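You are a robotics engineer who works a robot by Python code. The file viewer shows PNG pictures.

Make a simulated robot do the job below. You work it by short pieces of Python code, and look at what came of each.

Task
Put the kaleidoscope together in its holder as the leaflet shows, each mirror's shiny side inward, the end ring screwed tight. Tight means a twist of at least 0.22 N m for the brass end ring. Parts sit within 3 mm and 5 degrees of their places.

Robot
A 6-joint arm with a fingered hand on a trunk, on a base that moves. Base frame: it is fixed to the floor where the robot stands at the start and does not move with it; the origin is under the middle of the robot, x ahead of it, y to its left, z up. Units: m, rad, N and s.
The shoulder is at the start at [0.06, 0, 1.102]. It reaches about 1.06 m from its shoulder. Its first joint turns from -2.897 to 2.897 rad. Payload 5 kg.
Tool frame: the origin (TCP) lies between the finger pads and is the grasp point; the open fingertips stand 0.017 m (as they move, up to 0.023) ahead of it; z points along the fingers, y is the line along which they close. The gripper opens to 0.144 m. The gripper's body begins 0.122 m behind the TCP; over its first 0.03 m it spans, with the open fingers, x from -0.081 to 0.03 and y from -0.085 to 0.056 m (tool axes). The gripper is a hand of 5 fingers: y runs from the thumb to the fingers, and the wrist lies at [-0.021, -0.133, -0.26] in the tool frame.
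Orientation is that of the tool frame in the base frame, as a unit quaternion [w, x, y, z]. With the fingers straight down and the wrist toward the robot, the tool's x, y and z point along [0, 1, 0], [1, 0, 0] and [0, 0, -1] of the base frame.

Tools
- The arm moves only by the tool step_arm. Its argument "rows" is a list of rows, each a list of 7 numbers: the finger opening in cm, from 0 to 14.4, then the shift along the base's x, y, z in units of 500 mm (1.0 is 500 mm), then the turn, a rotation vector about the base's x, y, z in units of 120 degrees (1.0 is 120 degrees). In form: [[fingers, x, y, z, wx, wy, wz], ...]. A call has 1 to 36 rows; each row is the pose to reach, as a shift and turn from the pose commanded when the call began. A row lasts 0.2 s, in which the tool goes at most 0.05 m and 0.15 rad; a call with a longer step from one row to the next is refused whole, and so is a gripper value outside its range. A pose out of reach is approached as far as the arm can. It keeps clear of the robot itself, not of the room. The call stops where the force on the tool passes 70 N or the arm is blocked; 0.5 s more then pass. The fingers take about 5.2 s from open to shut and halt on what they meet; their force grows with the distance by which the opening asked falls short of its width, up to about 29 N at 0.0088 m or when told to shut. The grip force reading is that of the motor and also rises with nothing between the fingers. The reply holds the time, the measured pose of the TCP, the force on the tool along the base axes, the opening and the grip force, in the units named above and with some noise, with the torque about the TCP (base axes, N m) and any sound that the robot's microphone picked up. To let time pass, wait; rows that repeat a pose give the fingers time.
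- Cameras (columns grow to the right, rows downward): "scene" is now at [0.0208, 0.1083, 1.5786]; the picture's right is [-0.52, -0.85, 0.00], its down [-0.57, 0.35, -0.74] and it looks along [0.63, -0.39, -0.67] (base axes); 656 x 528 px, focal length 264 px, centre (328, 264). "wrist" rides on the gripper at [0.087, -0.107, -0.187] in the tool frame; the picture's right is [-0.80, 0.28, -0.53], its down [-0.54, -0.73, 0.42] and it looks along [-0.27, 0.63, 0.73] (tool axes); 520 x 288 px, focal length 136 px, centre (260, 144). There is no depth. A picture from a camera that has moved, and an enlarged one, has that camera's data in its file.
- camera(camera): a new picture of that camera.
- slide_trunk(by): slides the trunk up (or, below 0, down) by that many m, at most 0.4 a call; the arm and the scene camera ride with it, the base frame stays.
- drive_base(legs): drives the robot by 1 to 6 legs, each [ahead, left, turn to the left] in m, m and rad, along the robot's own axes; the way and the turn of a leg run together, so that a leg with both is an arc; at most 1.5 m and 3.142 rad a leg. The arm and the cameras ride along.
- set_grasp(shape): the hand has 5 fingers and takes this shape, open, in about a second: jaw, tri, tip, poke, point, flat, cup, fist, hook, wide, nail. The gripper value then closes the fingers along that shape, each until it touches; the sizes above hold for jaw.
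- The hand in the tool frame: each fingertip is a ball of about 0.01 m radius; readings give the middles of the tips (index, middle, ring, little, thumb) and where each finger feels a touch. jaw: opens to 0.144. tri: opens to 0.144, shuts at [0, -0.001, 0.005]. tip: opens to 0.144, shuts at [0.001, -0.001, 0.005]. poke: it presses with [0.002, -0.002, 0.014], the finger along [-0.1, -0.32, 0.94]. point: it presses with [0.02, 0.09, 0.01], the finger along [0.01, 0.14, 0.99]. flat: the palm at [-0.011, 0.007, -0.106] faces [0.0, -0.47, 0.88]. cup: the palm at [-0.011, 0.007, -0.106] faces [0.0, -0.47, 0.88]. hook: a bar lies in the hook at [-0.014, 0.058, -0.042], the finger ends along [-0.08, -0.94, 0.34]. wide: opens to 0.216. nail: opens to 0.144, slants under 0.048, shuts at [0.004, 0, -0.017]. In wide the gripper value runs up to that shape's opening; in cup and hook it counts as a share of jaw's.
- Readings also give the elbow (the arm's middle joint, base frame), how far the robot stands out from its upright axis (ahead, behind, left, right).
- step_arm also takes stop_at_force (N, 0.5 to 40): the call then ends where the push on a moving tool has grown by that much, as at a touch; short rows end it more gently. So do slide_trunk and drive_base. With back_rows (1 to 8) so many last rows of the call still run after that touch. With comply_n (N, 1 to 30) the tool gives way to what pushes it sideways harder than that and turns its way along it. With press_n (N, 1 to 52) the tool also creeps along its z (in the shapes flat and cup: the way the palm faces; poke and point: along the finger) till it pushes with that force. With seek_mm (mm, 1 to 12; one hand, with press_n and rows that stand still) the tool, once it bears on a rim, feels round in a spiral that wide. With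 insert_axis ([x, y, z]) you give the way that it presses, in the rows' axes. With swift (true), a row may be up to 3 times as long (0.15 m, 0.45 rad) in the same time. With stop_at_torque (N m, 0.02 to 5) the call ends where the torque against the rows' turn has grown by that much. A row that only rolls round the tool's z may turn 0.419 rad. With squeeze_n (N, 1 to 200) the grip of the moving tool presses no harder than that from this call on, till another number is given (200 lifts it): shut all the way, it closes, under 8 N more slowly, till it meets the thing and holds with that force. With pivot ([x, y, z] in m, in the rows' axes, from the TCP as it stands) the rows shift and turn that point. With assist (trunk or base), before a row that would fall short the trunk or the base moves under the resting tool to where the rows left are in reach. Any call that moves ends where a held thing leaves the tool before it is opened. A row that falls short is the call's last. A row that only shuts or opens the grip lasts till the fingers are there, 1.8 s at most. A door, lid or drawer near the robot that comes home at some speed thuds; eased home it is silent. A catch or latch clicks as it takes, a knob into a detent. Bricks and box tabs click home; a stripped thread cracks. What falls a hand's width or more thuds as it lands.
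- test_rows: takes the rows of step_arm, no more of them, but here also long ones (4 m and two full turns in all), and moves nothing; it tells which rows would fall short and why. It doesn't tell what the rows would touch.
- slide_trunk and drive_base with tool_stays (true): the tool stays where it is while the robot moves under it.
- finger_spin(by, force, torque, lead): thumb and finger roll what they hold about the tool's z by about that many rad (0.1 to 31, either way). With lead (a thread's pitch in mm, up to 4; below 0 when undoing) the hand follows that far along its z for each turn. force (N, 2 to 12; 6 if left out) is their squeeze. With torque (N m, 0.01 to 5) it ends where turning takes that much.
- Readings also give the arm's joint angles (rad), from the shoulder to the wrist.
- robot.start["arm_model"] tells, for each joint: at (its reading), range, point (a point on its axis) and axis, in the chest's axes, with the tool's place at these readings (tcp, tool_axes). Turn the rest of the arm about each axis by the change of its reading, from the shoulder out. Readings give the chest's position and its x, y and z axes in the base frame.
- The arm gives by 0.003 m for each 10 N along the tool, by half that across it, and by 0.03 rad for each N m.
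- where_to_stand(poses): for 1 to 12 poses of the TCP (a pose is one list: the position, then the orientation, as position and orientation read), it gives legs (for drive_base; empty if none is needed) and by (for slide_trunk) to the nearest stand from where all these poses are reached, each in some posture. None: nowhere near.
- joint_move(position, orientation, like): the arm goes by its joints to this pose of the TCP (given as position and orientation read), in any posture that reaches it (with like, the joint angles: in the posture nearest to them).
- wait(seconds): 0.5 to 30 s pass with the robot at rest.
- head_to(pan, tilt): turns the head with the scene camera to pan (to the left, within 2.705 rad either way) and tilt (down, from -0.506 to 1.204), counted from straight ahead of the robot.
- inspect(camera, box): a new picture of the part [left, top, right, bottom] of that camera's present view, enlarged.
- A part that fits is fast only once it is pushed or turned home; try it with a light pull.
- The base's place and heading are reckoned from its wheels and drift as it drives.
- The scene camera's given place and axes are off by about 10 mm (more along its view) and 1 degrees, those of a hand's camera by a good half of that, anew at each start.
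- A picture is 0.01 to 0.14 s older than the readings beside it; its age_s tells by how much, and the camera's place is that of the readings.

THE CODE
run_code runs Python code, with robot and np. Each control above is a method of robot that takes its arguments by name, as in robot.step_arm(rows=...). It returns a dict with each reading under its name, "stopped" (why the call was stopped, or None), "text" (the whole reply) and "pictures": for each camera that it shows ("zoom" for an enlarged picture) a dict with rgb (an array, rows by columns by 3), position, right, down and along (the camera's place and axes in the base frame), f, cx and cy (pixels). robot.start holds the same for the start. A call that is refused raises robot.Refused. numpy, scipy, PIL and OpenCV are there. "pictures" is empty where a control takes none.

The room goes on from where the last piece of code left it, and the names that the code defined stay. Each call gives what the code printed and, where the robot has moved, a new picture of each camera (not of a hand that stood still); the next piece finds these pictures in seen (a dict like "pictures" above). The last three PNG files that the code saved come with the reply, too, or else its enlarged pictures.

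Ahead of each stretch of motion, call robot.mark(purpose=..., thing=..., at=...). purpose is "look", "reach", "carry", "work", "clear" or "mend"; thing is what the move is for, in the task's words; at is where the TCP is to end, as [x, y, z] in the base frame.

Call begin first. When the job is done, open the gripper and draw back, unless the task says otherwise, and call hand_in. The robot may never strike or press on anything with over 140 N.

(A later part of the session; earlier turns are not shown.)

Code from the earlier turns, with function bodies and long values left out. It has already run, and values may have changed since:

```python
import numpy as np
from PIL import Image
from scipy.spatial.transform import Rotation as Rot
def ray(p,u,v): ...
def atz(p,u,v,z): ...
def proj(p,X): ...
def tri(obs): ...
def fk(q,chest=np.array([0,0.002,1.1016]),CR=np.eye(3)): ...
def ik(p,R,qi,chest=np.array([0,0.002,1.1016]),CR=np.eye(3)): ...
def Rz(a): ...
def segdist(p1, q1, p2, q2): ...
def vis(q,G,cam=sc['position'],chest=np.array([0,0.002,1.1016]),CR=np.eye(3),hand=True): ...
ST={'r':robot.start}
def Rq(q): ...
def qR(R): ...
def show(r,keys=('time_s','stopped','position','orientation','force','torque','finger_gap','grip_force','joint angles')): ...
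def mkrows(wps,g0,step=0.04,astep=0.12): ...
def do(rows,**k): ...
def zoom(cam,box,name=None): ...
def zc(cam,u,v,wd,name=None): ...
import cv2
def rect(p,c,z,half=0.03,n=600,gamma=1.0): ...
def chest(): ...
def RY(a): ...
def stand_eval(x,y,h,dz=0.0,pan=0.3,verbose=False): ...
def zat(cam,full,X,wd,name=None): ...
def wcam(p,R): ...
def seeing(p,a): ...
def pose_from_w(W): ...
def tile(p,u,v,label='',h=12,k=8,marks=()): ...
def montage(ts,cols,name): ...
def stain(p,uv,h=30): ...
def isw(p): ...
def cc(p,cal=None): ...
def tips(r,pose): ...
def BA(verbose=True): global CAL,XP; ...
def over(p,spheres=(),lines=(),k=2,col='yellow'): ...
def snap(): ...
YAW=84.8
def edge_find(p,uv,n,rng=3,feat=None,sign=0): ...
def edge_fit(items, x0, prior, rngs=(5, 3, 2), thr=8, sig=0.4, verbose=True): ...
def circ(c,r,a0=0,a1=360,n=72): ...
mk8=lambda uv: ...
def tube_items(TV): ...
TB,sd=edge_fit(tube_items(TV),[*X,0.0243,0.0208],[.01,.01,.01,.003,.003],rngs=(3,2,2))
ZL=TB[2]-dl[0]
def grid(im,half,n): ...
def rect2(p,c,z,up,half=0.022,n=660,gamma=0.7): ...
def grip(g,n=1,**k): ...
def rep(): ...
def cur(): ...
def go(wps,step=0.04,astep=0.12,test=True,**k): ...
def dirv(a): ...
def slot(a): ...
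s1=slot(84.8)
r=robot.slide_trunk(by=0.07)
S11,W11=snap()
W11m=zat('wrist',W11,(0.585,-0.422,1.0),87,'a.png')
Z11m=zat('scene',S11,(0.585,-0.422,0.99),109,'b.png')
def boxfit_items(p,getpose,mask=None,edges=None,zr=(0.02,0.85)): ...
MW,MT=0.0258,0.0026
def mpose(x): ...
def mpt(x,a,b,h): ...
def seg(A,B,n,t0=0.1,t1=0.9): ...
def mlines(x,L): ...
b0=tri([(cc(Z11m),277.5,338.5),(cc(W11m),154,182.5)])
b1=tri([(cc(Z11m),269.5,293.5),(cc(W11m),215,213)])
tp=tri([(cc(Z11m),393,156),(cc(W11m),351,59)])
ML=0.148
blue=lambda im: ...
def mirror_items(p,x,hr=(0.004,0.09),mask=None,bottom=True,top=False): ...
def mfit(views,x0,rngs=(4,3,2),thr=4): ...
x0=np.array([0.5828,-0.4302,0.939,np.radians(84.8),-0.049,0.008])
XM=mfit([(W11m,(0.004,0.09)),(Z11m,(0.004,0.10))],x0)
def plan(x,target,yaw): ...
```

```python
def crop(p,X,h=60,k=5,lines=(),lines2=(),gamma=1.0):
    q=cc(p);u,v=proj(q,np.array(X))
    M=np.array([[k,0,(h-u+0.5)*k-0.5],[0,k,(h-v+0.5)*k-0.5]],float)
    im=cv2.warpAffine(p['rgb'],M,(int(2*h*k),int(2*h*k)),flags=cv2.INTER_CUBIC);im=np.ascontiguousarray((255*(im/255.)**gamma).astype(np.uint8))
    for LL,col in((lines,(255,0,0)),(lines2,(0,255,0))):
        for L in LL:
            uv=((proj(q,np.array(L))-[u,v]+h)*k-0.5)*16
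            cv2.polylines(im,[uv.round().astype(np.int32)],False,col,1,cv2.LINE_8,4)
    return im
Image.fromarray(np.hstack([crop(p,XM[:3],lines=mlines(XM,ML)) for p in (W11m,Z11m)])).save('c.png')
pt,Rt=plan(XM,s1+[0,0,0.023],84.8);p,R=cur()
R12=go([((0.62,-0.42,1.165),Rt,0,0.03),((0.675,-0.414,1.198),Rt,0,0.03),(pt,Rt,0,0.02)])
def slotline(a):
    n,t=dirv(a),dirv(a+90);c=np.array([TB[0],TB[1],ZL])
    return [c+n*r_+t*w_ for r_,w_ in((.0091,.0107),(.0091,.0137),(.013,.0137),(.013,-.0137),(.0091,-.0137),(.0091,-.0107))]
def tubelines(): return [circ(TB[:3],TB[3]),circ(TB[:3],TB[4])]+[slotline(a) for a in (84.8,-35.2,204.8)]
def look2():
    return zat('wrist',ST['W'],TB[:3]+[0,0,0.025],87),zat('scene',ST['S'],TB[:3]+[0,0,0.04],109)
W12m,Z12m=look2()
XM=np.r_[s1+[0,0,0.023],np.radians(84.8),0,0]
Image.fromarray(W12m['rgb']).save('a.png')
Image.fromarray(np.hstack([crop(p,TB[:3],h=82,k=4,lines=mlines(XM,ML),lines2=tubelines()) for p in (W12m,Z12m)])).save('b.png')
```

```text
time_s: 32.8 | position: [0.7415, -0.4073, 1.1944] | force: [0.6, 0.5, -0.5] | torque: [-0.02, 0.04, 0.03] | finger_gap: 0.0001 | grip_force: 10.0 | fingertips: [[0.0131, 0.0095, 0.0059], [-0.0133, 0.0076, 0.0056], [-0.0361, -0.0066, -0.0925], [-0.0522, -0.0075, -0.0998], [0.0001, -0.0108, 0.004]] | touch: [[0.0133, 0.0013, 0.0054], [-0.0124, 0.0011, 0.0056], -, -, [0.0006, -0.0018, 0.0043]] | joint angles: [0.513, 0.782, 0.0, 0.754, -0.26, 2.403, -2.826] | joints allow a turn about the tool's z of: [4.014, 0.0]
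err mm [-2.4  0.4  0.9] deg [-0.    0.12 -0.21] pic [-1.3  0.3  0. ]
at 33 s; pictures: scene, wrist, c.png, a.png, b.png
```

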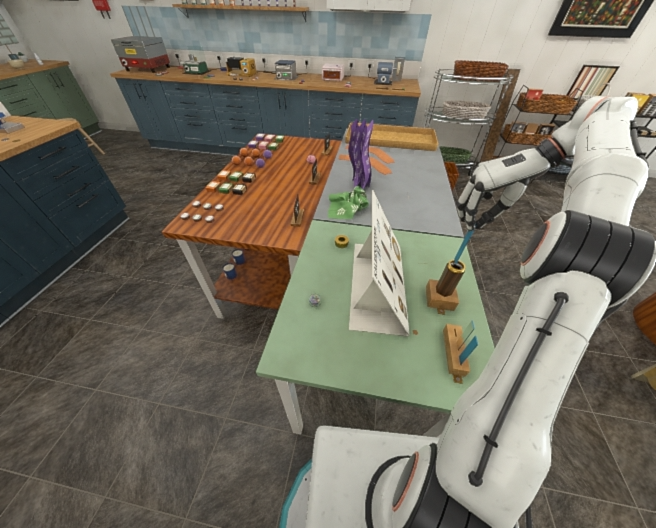

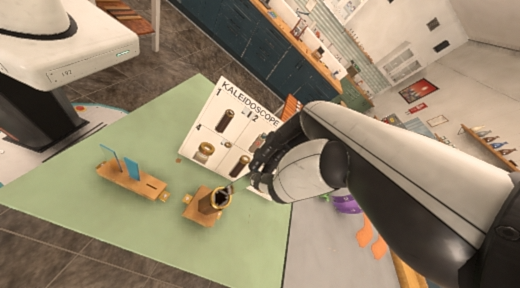

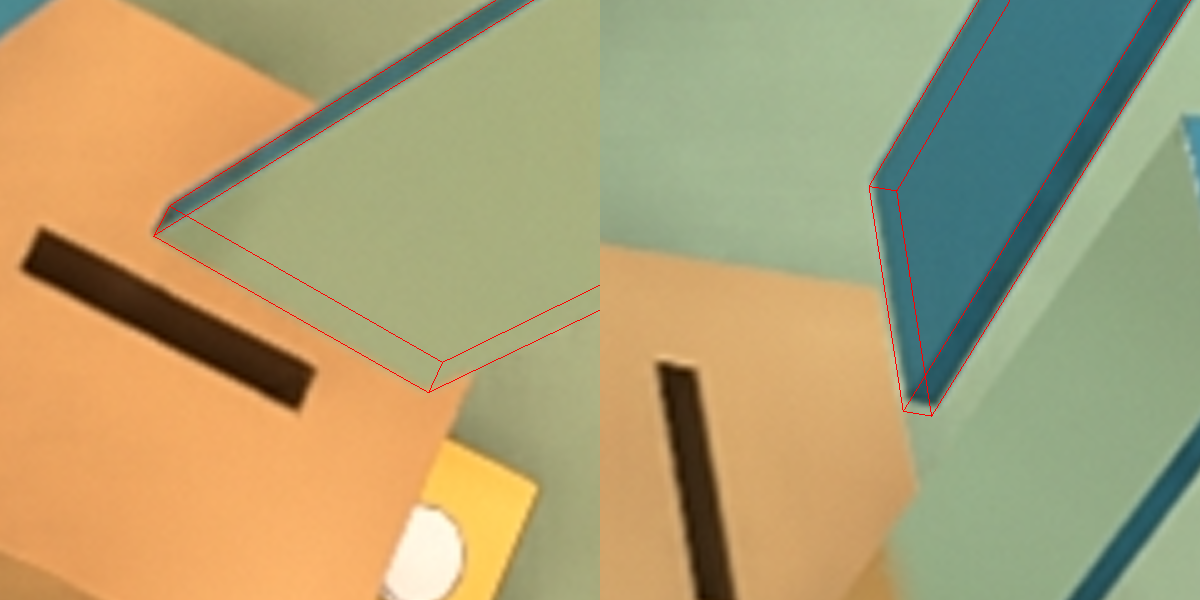

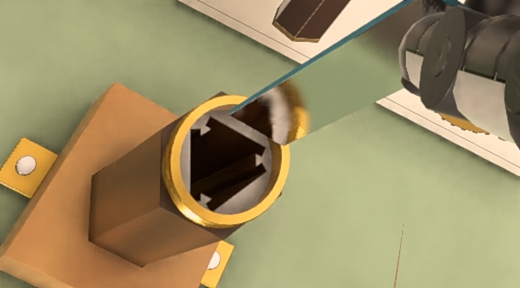

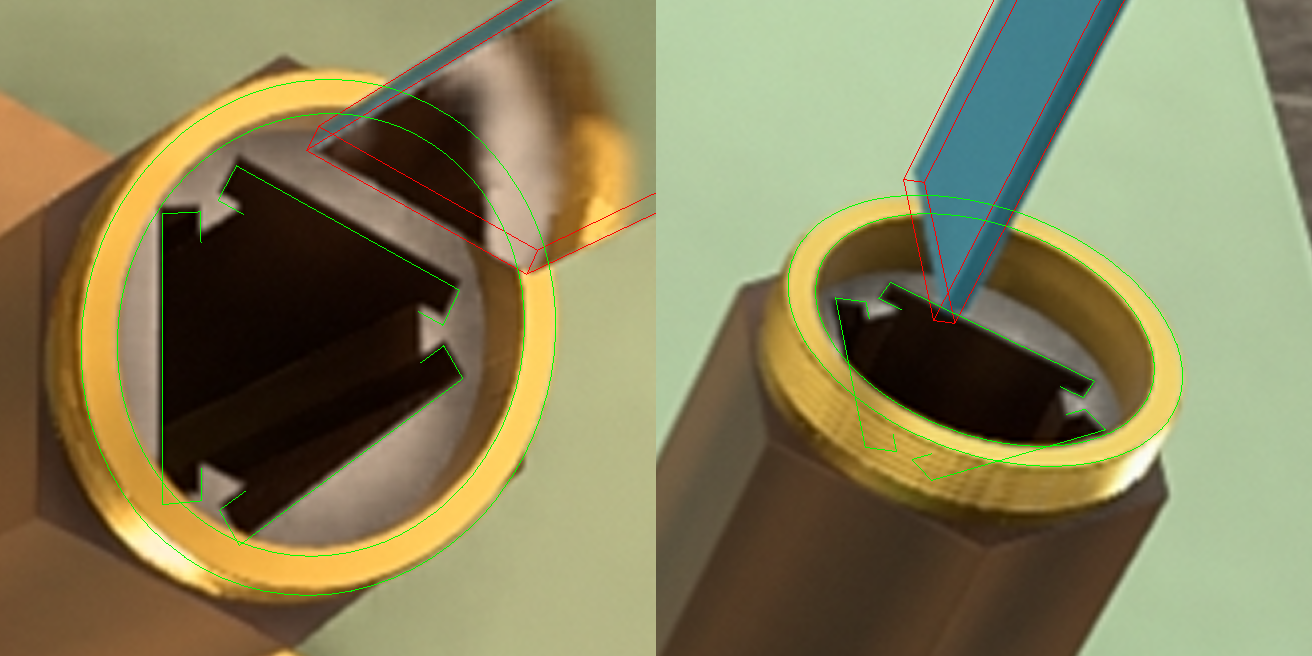

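```python
def outside(p,pts3,m=4):
    hull=cv2.convexHull(proj(cc(p),np.array(pts3)).astype(np.float32))
    return lambda uv:np.array([cv2.pointPolygonTest(hull,(float(u),float(v)),True)<-m for u,v in uv])
def register(p,x=None,rngs=(4,3,2),extra=None,slots=True,s0=(0,0)):
    q=cc(p);d=TB[:3]-q['position'];a=np.degrees(np.arctan2(d[1],d[0]));d/=np.linalg.norm(d)
    e1=np.cross(d,[0,0,1]);e1/=np.linalg.norm(e1);e2=np.cross(d,e1)
    m0=outside(p,[mpt(x,i,j,h) for i in(1,-1) for j in (1,-1) for h in(0,ML)]) if x is not None else (lambda uv:np.ones(len(uv),bool))
    mk=(lambda uv:m0(uv)&extra(uv)) if extra else m0
    o2=outside(p,circ(TB[:3],TB[4]),-3);mk2=lambda uv:mk(uv)&~o2(uv)
    sh=lambda s:s[0]*e1+s[1]*e2
    it=[(p,lambda s:circ(TB[:3]+sh(s),TB[3],a-85,a+85,50),mk),(p,lambda s:circ(TB[:3]+sh(s),TB[4],n=100),mk)]
    if slots:
        for b in(84.8,-35.2,204.8):
            L=slotline(b);it.append((p,lambda s,L=L:seg(L[2],L[3],15)+sh(s),mk2))
    s,sd=edge_fit(it,s0,[.005,.005],rngs=rngs);print('reg mm',(s*1000).round(2))
    return {**p,'position':p['position']-sh(s)}
_mi=mirror_items
def mirror_items(p,x,hr=(0.004,0.09),mask=None,bottom=True):
    it=_mi(p,x,hr,mask,bottom)
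    q=cc(p);o,R=mpose(x);c=R.T@(q['position']-o);fb=1 if c[1]>0 else -1
    if bottom and not isw(p):
        fn=lambda x:seg(mpt(x,1,fb,0),mpt(x,-1,fb,0),8,0.3,0.7);uv=proj(q,fn(x));t=uv[-1]-uv[0];n=np.array([-t[1],t[0]])
        it.append((p,fn,mask,blue,np.sign((proj(q,mpt(x,0,fb,0.01))-uv.mean(0))@n)))
    return it
def report(x,a):
    d=(x[:3]-slot(a))*1000;print('radial %.2f lateral %.2f above ledge %.2f yaw err %.2f'%(d@dirv(a),d@dirv(a+90),d[2],(np.degrees(x[3])-a+180)%360-180))
def view2(Wm,Zm,x,name='b.png',gamma=1.0):
    Image.fromarray(np.hstack([crop(p,TB[:3],h=82,k=4,lines=mlines(x,ML) if x is not None else (),lines2=tubelines(),gamma=gamma) for p in (Wm,Zm)])).save(name)
Wr,Zr=register(W12m,XM),register(Z12m,XM)
XM=mfit([(Wr,(0.004,0.09)),(Zr,(0.004,0.10))],XM+[0,-0.0007,0,0,0,0]);report(XM,84.8);view2(Wr,Zr,XM)
Image.fromarray(rect2(Wr,TB,ZL,84.8)).save('a.png')
```

```text
[(30, -0.25, 0.25), (75, -0.06, 0.12), (15, 0.71, 0.71), (15, 1.05, 1.05), (14, 0.89, 0.89)]
reg mm [-0.68 -0.24]
[(38, -0.02, 0.07), (85, 0.12, 0.15), (3, 0.72, 0.72), (10, 0.01, 0.02), 0]
reg mm [-0.01  0.14]
[(30, 0.15, 0.15), (30, -0.2, 0.2), (30, 0.06, 0.13), (20, 0.04, 0.16), (30, 0.03, 0.18), (30, -0.12, 0.17), (20, 0.14, 0.23), (8, 0.1, 0.1)]
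bottom [ 0.7427 -0.409   1.0487] yaw/lean deg [84.74 -0.15 -0.07] sd mm [0.05 0.03 0.08] [0.11 0.04 0.05]
radial -0.81 lateral -0.49 above ledge 24.49 yaw err -0.06
at 33 s; pictures: b.png, a.png
```

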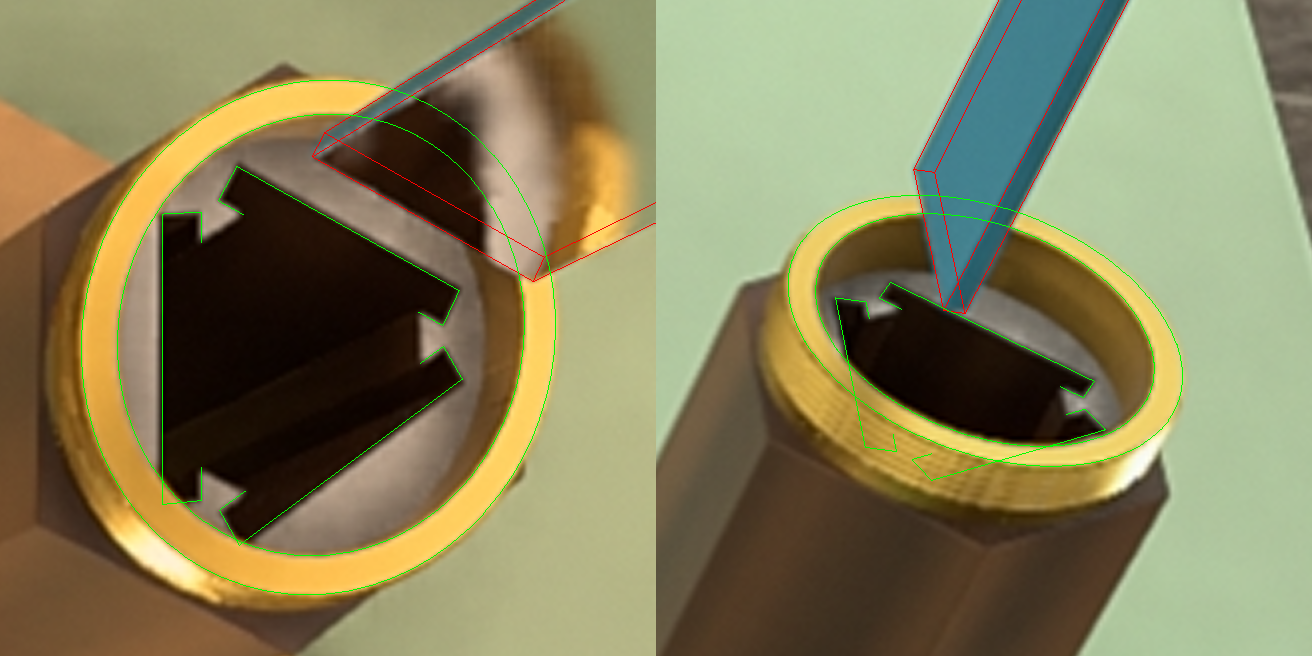

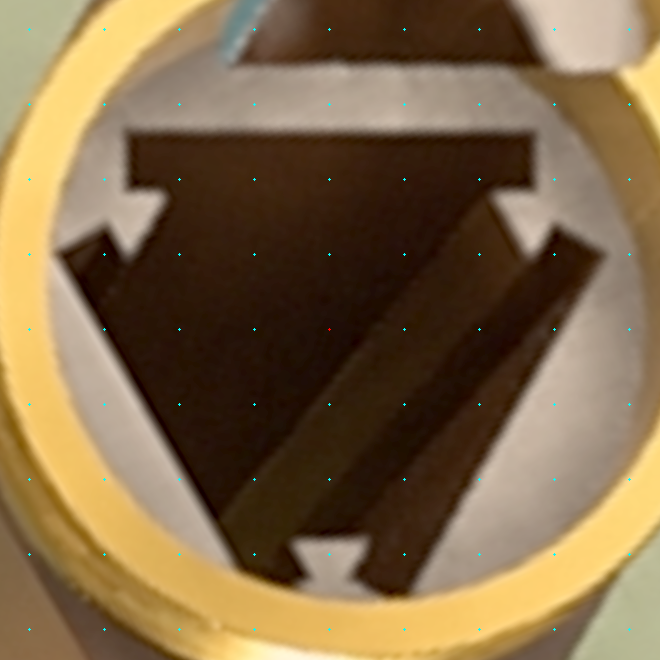

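```python
def slot(a): return np.array([TB[0],TB[1],ZL])+0.0113*dirv(a)
def slotline(a):
    n,t=dirv(a),dirv(a+90);c=np.array([TB[0],TB[1],ZL])
    return [c+n*r_+t*w_ for r_,w_ in((.00935,.0107),(.00935,.01355),(.01325,.01355),(.01325,-.01355),(.00935,-.01355),(.00935,-.0107))]
def shift_to(x,target,step=0.01,**k):
    p,R=cur();d=np.array(target)-x[:3]
    r=go([(p+d,R,ST['g'],step)],**k);x2=x.copy();x2[:3]=target;return r,x2
r,XM=shift_to(XM,slot(84.8)+[0,0,0.0035],step=0.008)
Wm,Zm=look2();Wr,Zr=register(Wm,XM),register(Zm,XM)
XM=mfit([(Wr,(0.003,0.09)),(Zr,(0.012,0.10),None,False)],XM,rngs=(3,2,2));report(XM,84.8);view2(Wr,Zr,XM)
```

```text
time_s: 33.9 | position: [0.7442, -0.4056, 1.1718] | force: [-0.7, 0.3, -0.4] | torque: [0.01, 0.0, 0.0] | finger_gap: 0.0001 | grip_force: 10.2 | fingertips: [[0.0131, 0.0095, 0.0059], [-0.0133, 0.0076, 0.0056], [-0.0361, -0.0066, -0.0925], [-0.0522, -0.0075, -0.0998], [0.0001, -0.0108, 0.004]] | touch: [[0.0119, 0.0008, 0.0053], [-0.0118, 0.0007, 0.0052], -, -, [0.0006, -0.002, 0.0038]] | joint angles: [0.513, 0.771, 0.0, 0.826, -0.208, 2.313, -2.8] | joints allow a turn about the tool's z of: [4.014, 0.0]
err mm [ 0.7  1.  -0.7] deg [-0.01  0.01 -0.33] pic [-0.6 -0.8 -0.9]
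[(30, -0.21, 0.24), (75, 0.03, 0.1), 0, (15, 0.38, 0.38), (10, 0.34, 0.34)]
reg mm [-0.64  1.09]
[(36, -0.04, 0.09), (74, 0.11, 0.12), (3, 0.27, 0.27), (9, -0.22, 0.22), 0]
reg mm [0.09 0.13]
[(30, 0.14, 0.16), (30, -0.34, 0.34), (29, 0.1, 0.13), (20, -0.0, 0.17), (30, 0.09, 0.16), (30, -0.06, 0.1)]
bottom [ 0.7436 -0.4083  1.0272] yaw/lean deg [84.8  -0.23  0.02] sd mm [0.07 0.07 0.24] [0.12 0.06 0.06]
radial -0.29 lateral -1.36 above ledge 3.00 yaw err -0.00
at 34 s; pictures: scene, wrist, b.png
```

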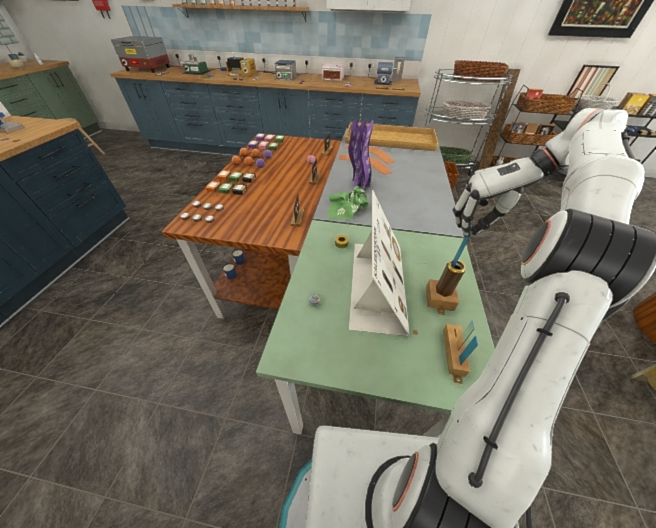

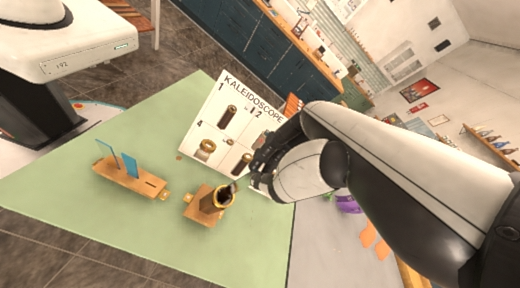

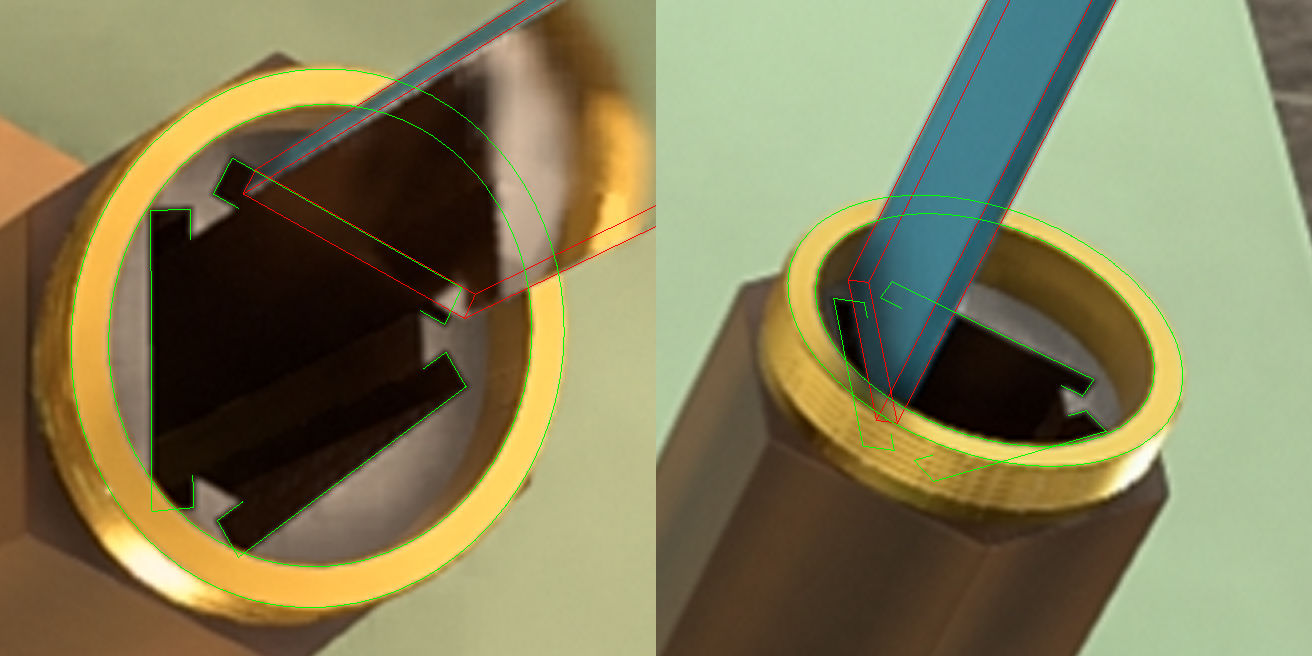

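```python
r,XM=shift_to(XM,slot(84.8)+[0,0,0.0018],step=0.008)
Wm,Zm=look2();Wr,Zr=register(Wm,XM),register(Zm,XM)
XM=mfit([(Wr,(0.003,0.09)),(Zr,(0.012,0.10),None,False)],XM,rngs=(3,2,2));report(XM,84.8);view2(Wr,Zr,XM)
```

```text
time_s: 34.4 | position: [0.7416, -0.4059, 1.1704] | force: [-0.5, 0.3, -0.8] | torque: [0.03, -0.03, 0.01] | finger_gap: 0.0001 | grip_force: 10.1 | fingertips: [[0.0131, 0.0095, 0.0059], [-0.0133, 0.0076, 0.0056], [-0.0361, -0.0066, -0.0925], [-0.0522, -0.0075, -0.0998], [0.0001, -0.0108, 0.004]] | touch: [[0.0132, 0.0011, 0.006], [-0.0115, 0.0007, 0.0055], -, -, [-0.0003, -0.0019, 0.0045]] | joint angles: [0.513, 0.759, 0.0, 0.848, -0.199, 2.299, -2.796] | joints allow a turn about the tool's z of: [4.014, 0.0]
err mm [-0.6  0.3 -0.9] deg [-0.01  0.01 -0.33] pic [-0.3 -0.4 -2. ]
[(29, 0.07, 0.16), (75, 0.2, 0.2), 0, (14, 0.35, 0.35), (11, 0.24, 0.24)]
reg mm [0.26 1.09]
[(36, -0.05, 0.09), (73, 0.12, 0.12), 0, (9, -0.24, 0.24), 0]
reg mm [0.06 0.15]
[(29, 0.12, 0.17), (30, -0.37, 0.37), (27, 0.22, 0.28), (19, -0.03, 0.14), (30, 0.16, 0.22), (30, -0.09, 0.1)]
bottom [ 0.7416 -0.4075  1.026 ] yaw/lean deg [84.88 -0.29 -0.  ] sd mm [0.07 0.07 0.24] [0.13 0.07 0.07]
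radial 0.39 lateral 0.70 above ledge 1.85 yaw err 0.08
at 34 s; pictures: scene, wrist, b.png
```

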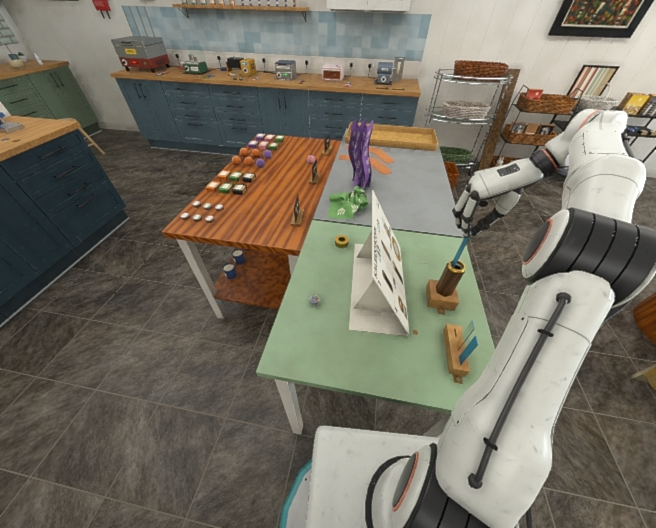

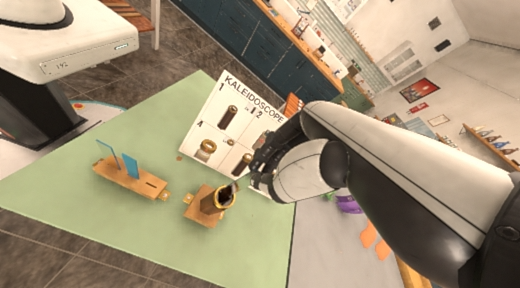

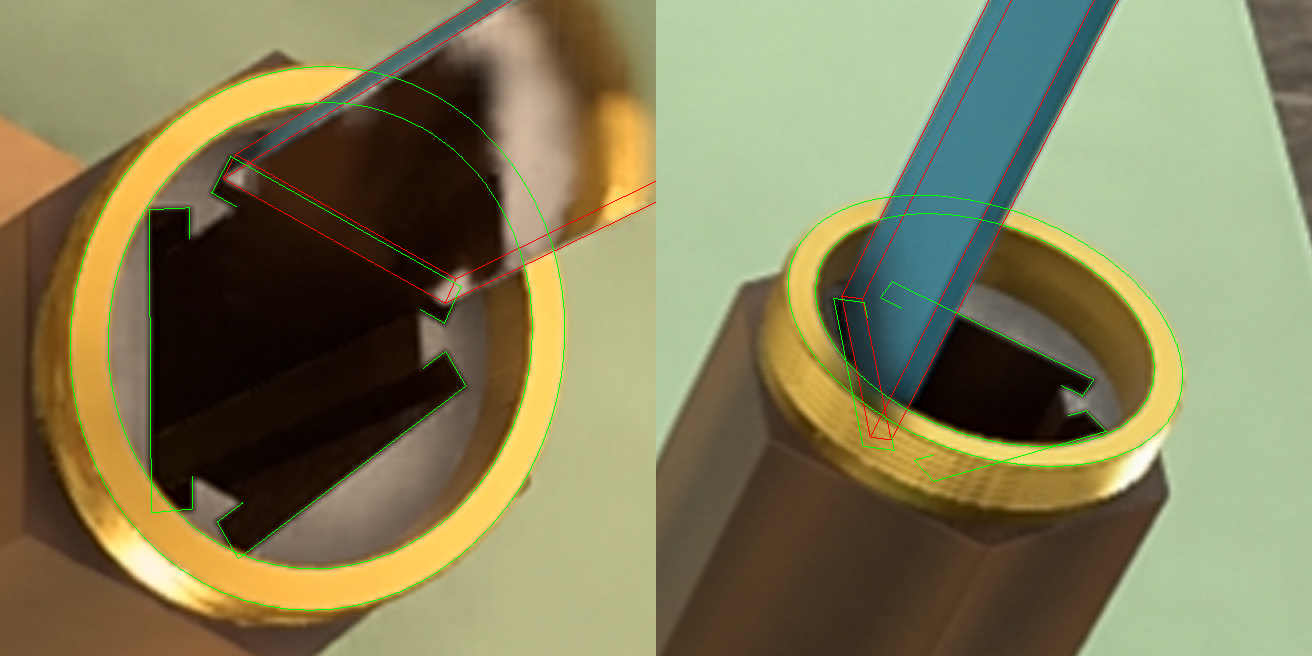

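```python
def measure(x,a,name='b.png',wh=0.09,sh=0.10,rngs=(3,2,2)):
    Wm,Zm=look2();Wr,Zr=register(Wm,x),register(Zm,x)
    hz=x[2]-ZL
    x=mfit([(Wr,(max(0.003,0.003-hz),wh),None,hz>0.001),(Zr,(max(0.004,0.014-hz),sh),None,hz>0.013)],x,rngs=rngs);report(x,a);view2(Wr,Zr,x,name);return x
p,R=cur();d=-0.00025*dirv(84.8)-0.00045*dirv(174.8)
r=go([(p+d+[0,0,-0.0005],R,0),(p+d+[0,0,-0.007],R,0,0.0013)],stop_at_force=2.0)
XM[:3]+=d+[0,0,rep()[0][2]-1.1704]
XM=measure(XM,84.8)
```

```text
time_s: 36.1 | position: [0.742, -0.4062, 1.1635] | force: [0.5, -0.2, 0.0] | torque: [0.01, 0.01, 0.0] | finger_gap: 0.0001 | grip_force: 10.1 | fingertips: [[0.0125, 0.0089, 0.0064], [-0.0133, 0.0076, 0.0056], [-0.0361, -0.0066, -0.0925], [-0.0522, -0.0075, -0.0998], [0.0001, -0.0108, 0.004]] | touch: [[0.0114, 0.001, 0.005], [-0.0115, -0.0003, 0.0055], -, -, [-0.0013, -0.002, 0.0057]] | joint angles: [0.513, 0.763, 0.0, 0.857, -0.19, 2.279, -2.794] | joints allow a turn about the tool's z of: [4.014, 0.0]
err mm [-0.6  0.3 -0.8] deg [-0.01  0.01 -0.33] pic [ 0.  -0.8 -0.6]
[(29, -0.22, 0.22), (74, 0.13, 0.15), 0, (14, 0.43, 0.43), (12, 0.35, 0.35)]
reg mm [0.37 0.85]
[(36, -0.06, 0.09), (66, 0.13, 0.13), 0, (9, -0.22, 0.22), 0]
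reg mm [-0.03  0.11]
[(30, 0.19, 0.23), (30, -0.29, 0.29), (30, 0.04, 0.14), (30, 0.08, 0.19), (30, -0.09, 0.11)]
bottom [ 0.7427 -0.4078  1.0191] yaw/lean deg [84.59 -0.13 -0.14] sd mm [0.08 0.08 5.  ] [0.12 0.07 0.07]
radial 0.16 lateral -0.46 above ledge -5.04 yaw err -0.21
at 36 s; pictures: scene, wrist, b.png
```

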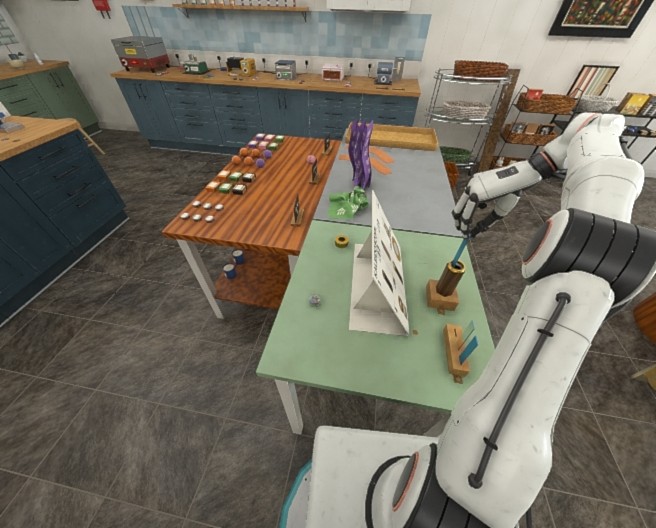

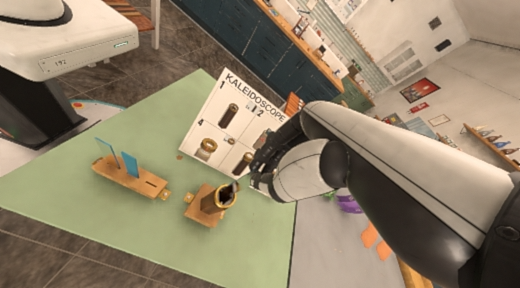

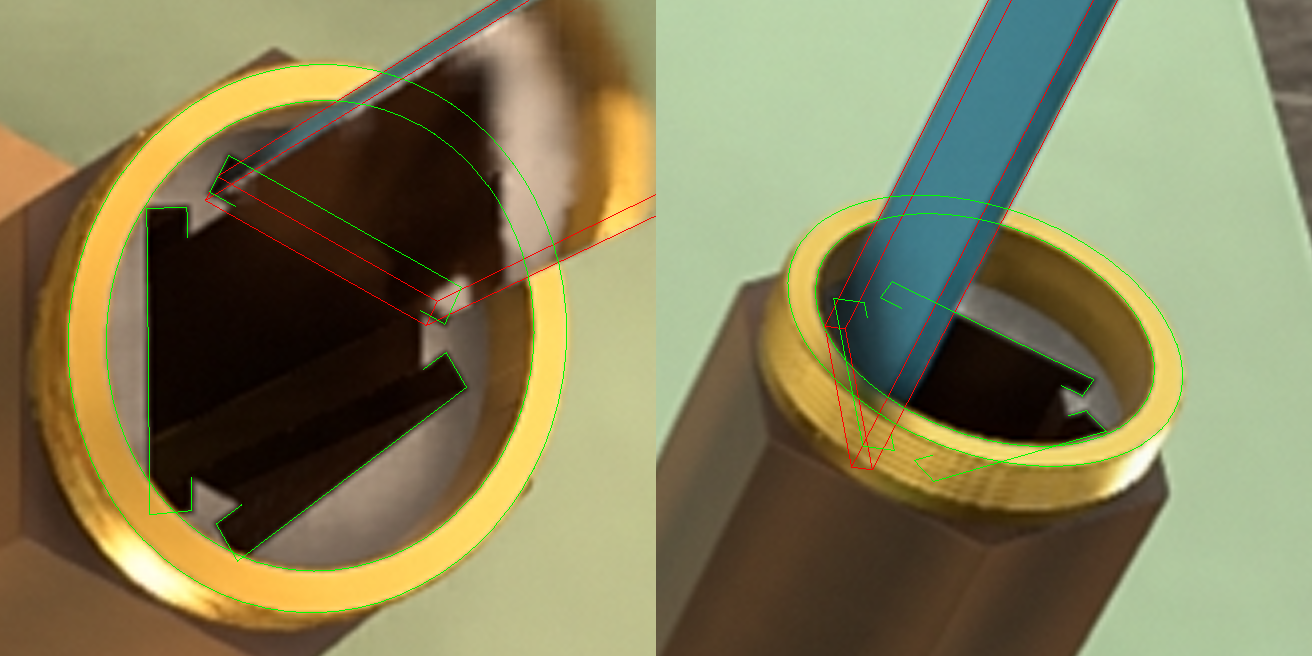

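```python
p,R=cur()
r=go([((p[0]-0.0002,p[1]-0.0003,1.060),R,0,0.01),((p[0]-0.0002,p[1]-0.0003,1.054),R,0,0.003)],stop_at_force=4.0)
_=zat('wrist',ST['W'],TB[:3],87,'a.png');_=zat('scene',ST['S'],TB[:3]+[0,0,.01],60,'b.png')
```

```text
time_s: 41.2 | position: [0.7424, -0.4079, 1.0532] | force: [-0.1, -0.4, 0.0] | torque: [-0.04, -0.03, 0.0] | finger_gap: 0.0001 | grip_force: 9.5 | fingertips: [[0.0125, 0.0089, 0.0064], [-0.0133, 0.0076, 0.0056], [-0.0361, -0.0066, -0.0925], [-0.0522, -0.0075, -0.0998], [0.0001, -0.0108, 0.004]] | touch: [[0.0116, 0.0007, 0.0055], [-0.0126, 0.0001, 0.0052], -, -, [-0.0017, -0.0012, 0.0052]] | joint angles: [0.513, 0.798, 0.0, 1.07, -0.03, 1.97, -2.758] | joints allow a turn about the tool's z of: [1.571, -0.175]
err mm [-0.  -1.1 -0.8] deg [-0.01  0.01 -0.33] pic [-1.2  0.5 -0.3]
at 41 s; pictures: scene, wrist, a.png, b.png
```

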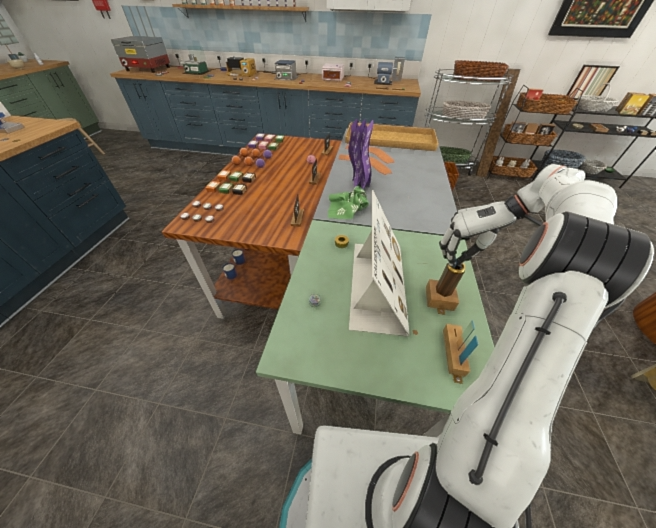

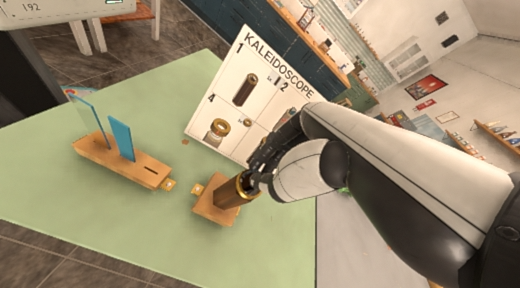

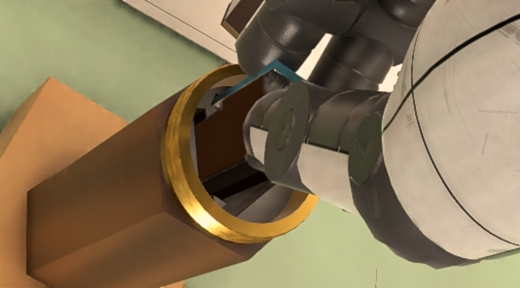

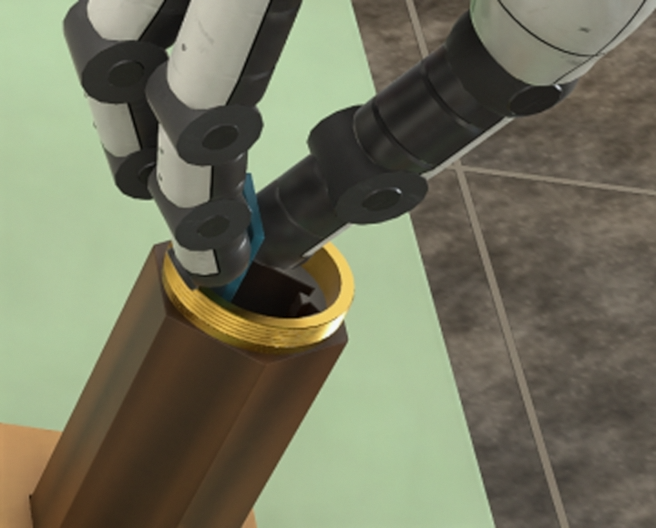

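```python
p,R=cur()
robot.mark(purpose='clear',thing='mirror',at=[float(p[0]),float(p[1]),1.075])
r=grip(1.4)
_=zat('wrist',ST['W'],TB[:3],87,'a.png');_=zat('scene',ST['S'],TB[:3]+[0,0,.01],60,'b.png')
```

```text
time_s: 42.7 | position: [0.7423, -0.4079, 1.0534] | orientation: [0.004, 0.028, 0.999, 0.025] | force: [0.3, 0.8, 0.0] | mean force: [0.35, -0.14, 0.03] | torque: [-0.01, 0.0, 0.02] | finger_gap: 0.0128 | grip_force: 0.0 | fingertips: [[0.0119, 0.0177, 0.007], [-0.0117, 0.0174, 0.006], [-0.035, -0.009, -0.0807], [-0.0519, -0.0132, -0.0908], [-0.0001, -0.0179, 0.0039]] | joint angles: [0.513, 0.798, 0.0, 1.07, -0.03, 1.97, -2.758] | joints allow a turn about the tool's z of: [1.571, -0.175]
meas [ 0.7412 -0.4063  1.0538]
at 43 s; pictures: scene, wrist, a.png, b.png
```

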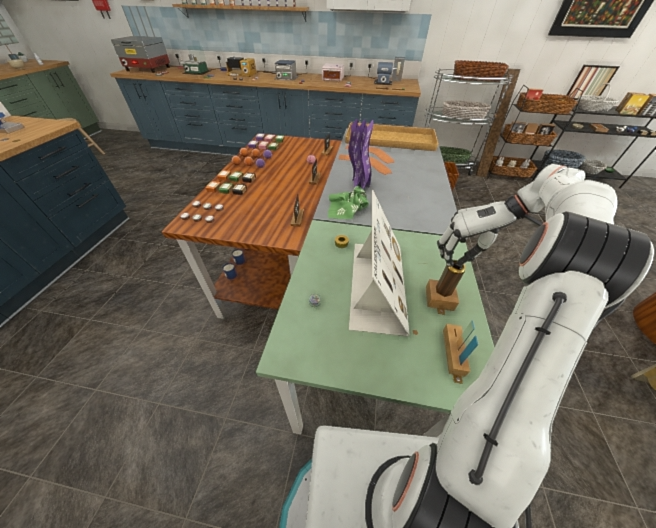

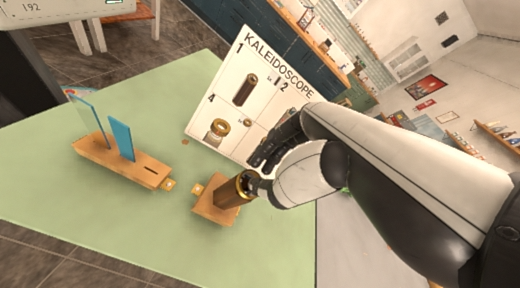

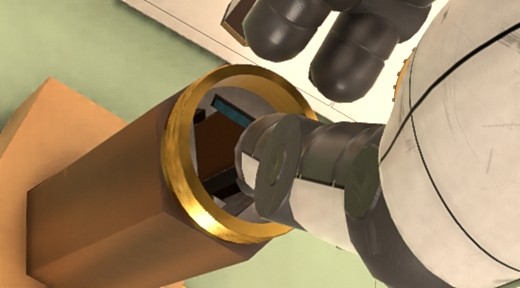

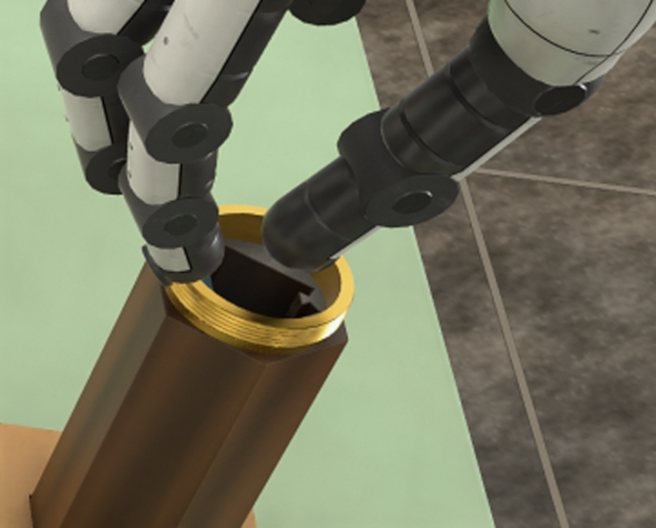

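```python
def reach_mirror(n,via):
    M=(XP[n+'-']+XP[n+'+'])/2;G=np.array([M[0]+0.0003,M[1]+0.0003,1.0145])
    robot.mark(purpose='reach',thing='mirror',at=G.tolist())
    r=go(via+[(G+[0.012,0,0.045],RY(YAW),1.4),(G+[0,0,0.024],RY(YAW),1.4,0.025),(G,RY(YAW),1.4,0.009)])
    Wm=zat('wrist',ST['W'],M,87);Zm=zat('scene',ST['S'],M,109)
    Image.fromarray(np.hstack([crop(p,M,h=82,k=4,lines=[[XP[n+'-'],XP[n+'+']]]) for p in (Wm,Zm)])).save('b.png')
    return Wm,Zm
def intool(Wm,M,pts,h=82,k=4):
    c=proj(cc(Wm),M);P,R=ST['meas']
    o=[R.T@(atz(cc(Wm),*(c+np.array(uv)/k-h),1.017)-P) for uv in pts];print(o,np.mean(o,0));return np.mean(o,0)
p,R=cur()
Wm,Zm=reach_mirror('B',[(p+[-0.012,0,0.018],R,1.4,0.022)])
```

```text
time_s: 45.1 | position: [0.5391, -0.4169, 1.0143] | force: [0.9, -0.3, -0.7] | torque: [0.0, -0.01, 0.02] | finger_gap: 0.0129 | grip_force: 0.1 | fingertips: [[0.0119, 0.0177, 0.007], [-0.0117, 0.0174, 0.006], [-0.035, -0.0101, -0.0791], [-0.0521, -0.0123, -0.0877], [-0.0001, -0.0179, 0.0039]] | joint angles: [0.707, 0.367, 0.0, 1.843, 0.031, 1.648, -2.901] | joints allow a turn about the tool's z of: [1.745, 0.0]
err mm [-1.3  0.6 -0.2] deg [0.24 0.22 0.16] pic [-0.2  0.8 -0.5]
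at 45 s; pictures: scene, wrist, b.png
```

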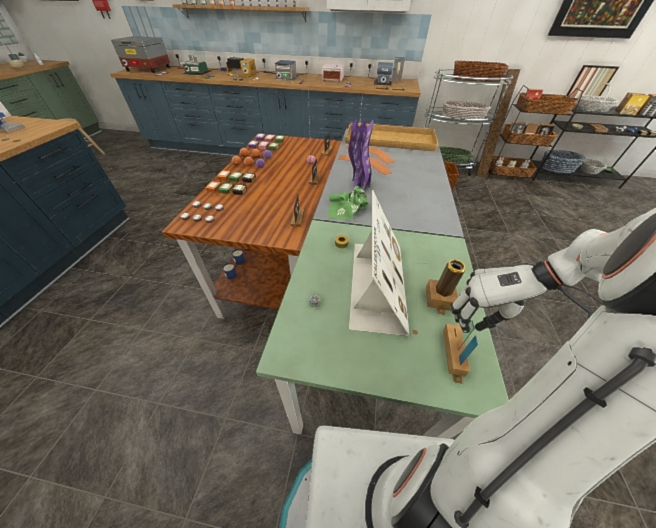

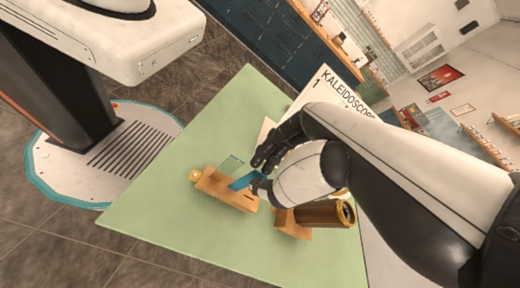

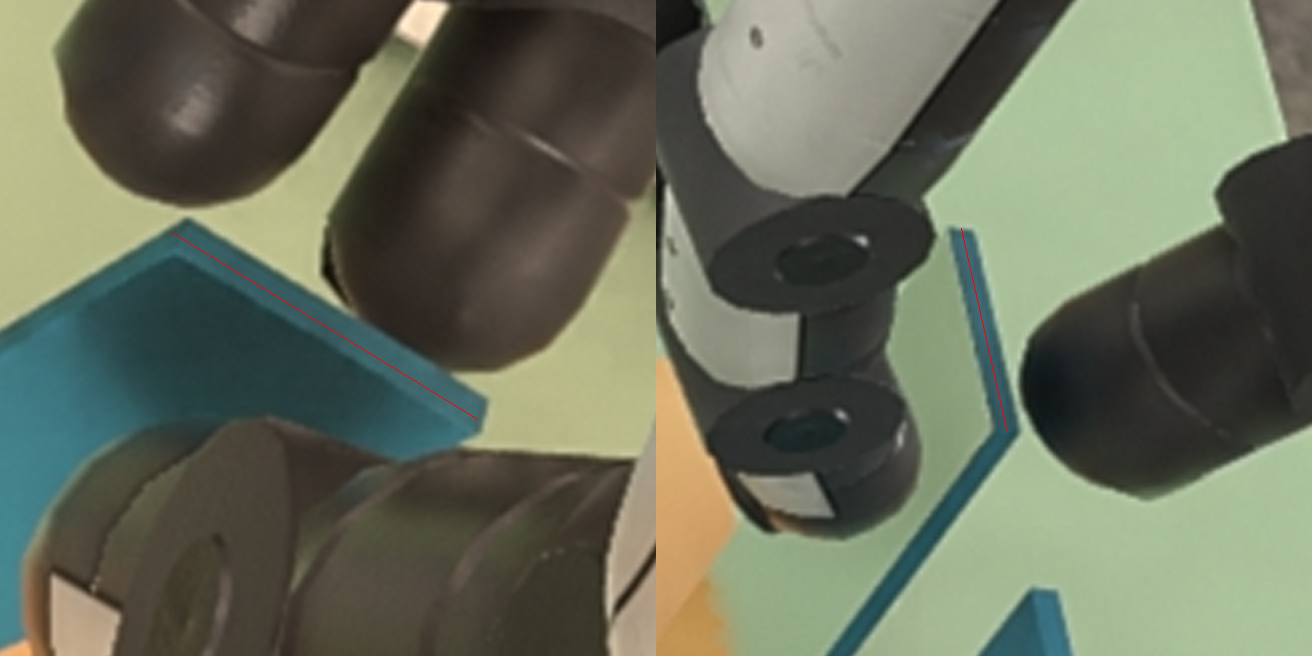

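```python
Rt1=Rt.copy();OFF=np.array([0.0002,0.0010,0.1452])
r=grip(0,squeeze_n=10)
def carry(a_slot,a_tool):
    dR=Rz(a_tool-84.8);Rg=dR@Rt1;pt=slot(a_slot)+[0,0,0.025]+dR@OFF;p,R=cur()
    mid=lambda t:Rot.from_rotvec(Rot.from_matrix(Rg@R.T).as_rotvec()*t).as_matrix()@R
    robot.mark(purpose='carry',thing='mirror',at=[float(pt[0]),float(pt[1]),1.054])
    r=go([(p+[0,0,0.04],R,0,0.0135),((p[0]+0.025,p[1],1.11),mid(0.1),0,0.035),((0.655,-0.42,1.195),mid(0.65),0,0.035),(pt,Rg,0,0.02)])
    return r,np.r_[slot(a_slot)+[0,0,0.025],np.radians(a_slot),0,0]
r,XM=carry(204.8,24.8)
Wm,Zm=look2();view2(Wm,Zm,XM);Image.fromarray(Wm['rgb']).save('a.png')
```

```text
time_s: 46.6 | position: [0.5391, -0.417, 1.0146] | orientation: [-0.001, 0.044, 0.999, 0.002] | force: [-1.3, -0.2, -0.2] | mean force: [-0.04, 0.18, 0.19] | torque: [0.0, 0.03, 0.03] | finger_gap: 0.0001 | grip_force: 10.0 | fingertips: [[0.0132, 0.0086, 0.0063], [-0.0129, 0.0092, 0.0053], [-0.035, -0.0097, -0.0855], [-0.0512, -0.0098, -0.0947], [0.0003, -0.0107, 0.0037]] | touch: [[0.012, 0.0008, 0.0067], [-0.0133, 0.0012, 0.0048], -, -, [0.0008, -0.0011, 0.0037]] | joint angles: [0.707, 0.365, 0.0, 1.843, 0.031, 1.646, -2.902] | joints allow a turn about the tool's z of: [1.745, 0.0]
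meas [ 0.5403 -0.4168  1.0143]
time_s: 50.3 | position: [0.7315, -0.4238, 1.1934] | force: [-0.2, 0.0, 0.0] | torque: [0.0, -0.04, -0.03] | finger_gap: 0.0004 | grip_force: 9.9 | fingertips: [[0.0118, 0.0089, 0.0053], [-0.0129, 0.0092, 0.0053], [-0.0351, -0.0066, -0.0925], [-0.0528, -0.0067, -0.0998], [0.0003, -0.0107, 0.0037]] | touch: [[0.0126, 0.0011, 0.0048], [-0.013, 0.0003, 0.0051], -, -, [0.0004, -0.0022, 0.0039]] | joint angles: [0.569, 0.26, 0.0, 1.543, 0.351, 1.23, -1.646] | joints allow a turn about the tool's z of: [2.967, -1.047]
err mm [-0.5 -0.2 -1. ] deg [ 0.17 -0.23 -0.2 ] pic [-1.4 -2.2 -2.1]
at 50 s; pictures: scene, wrist, b.png, a.png
```

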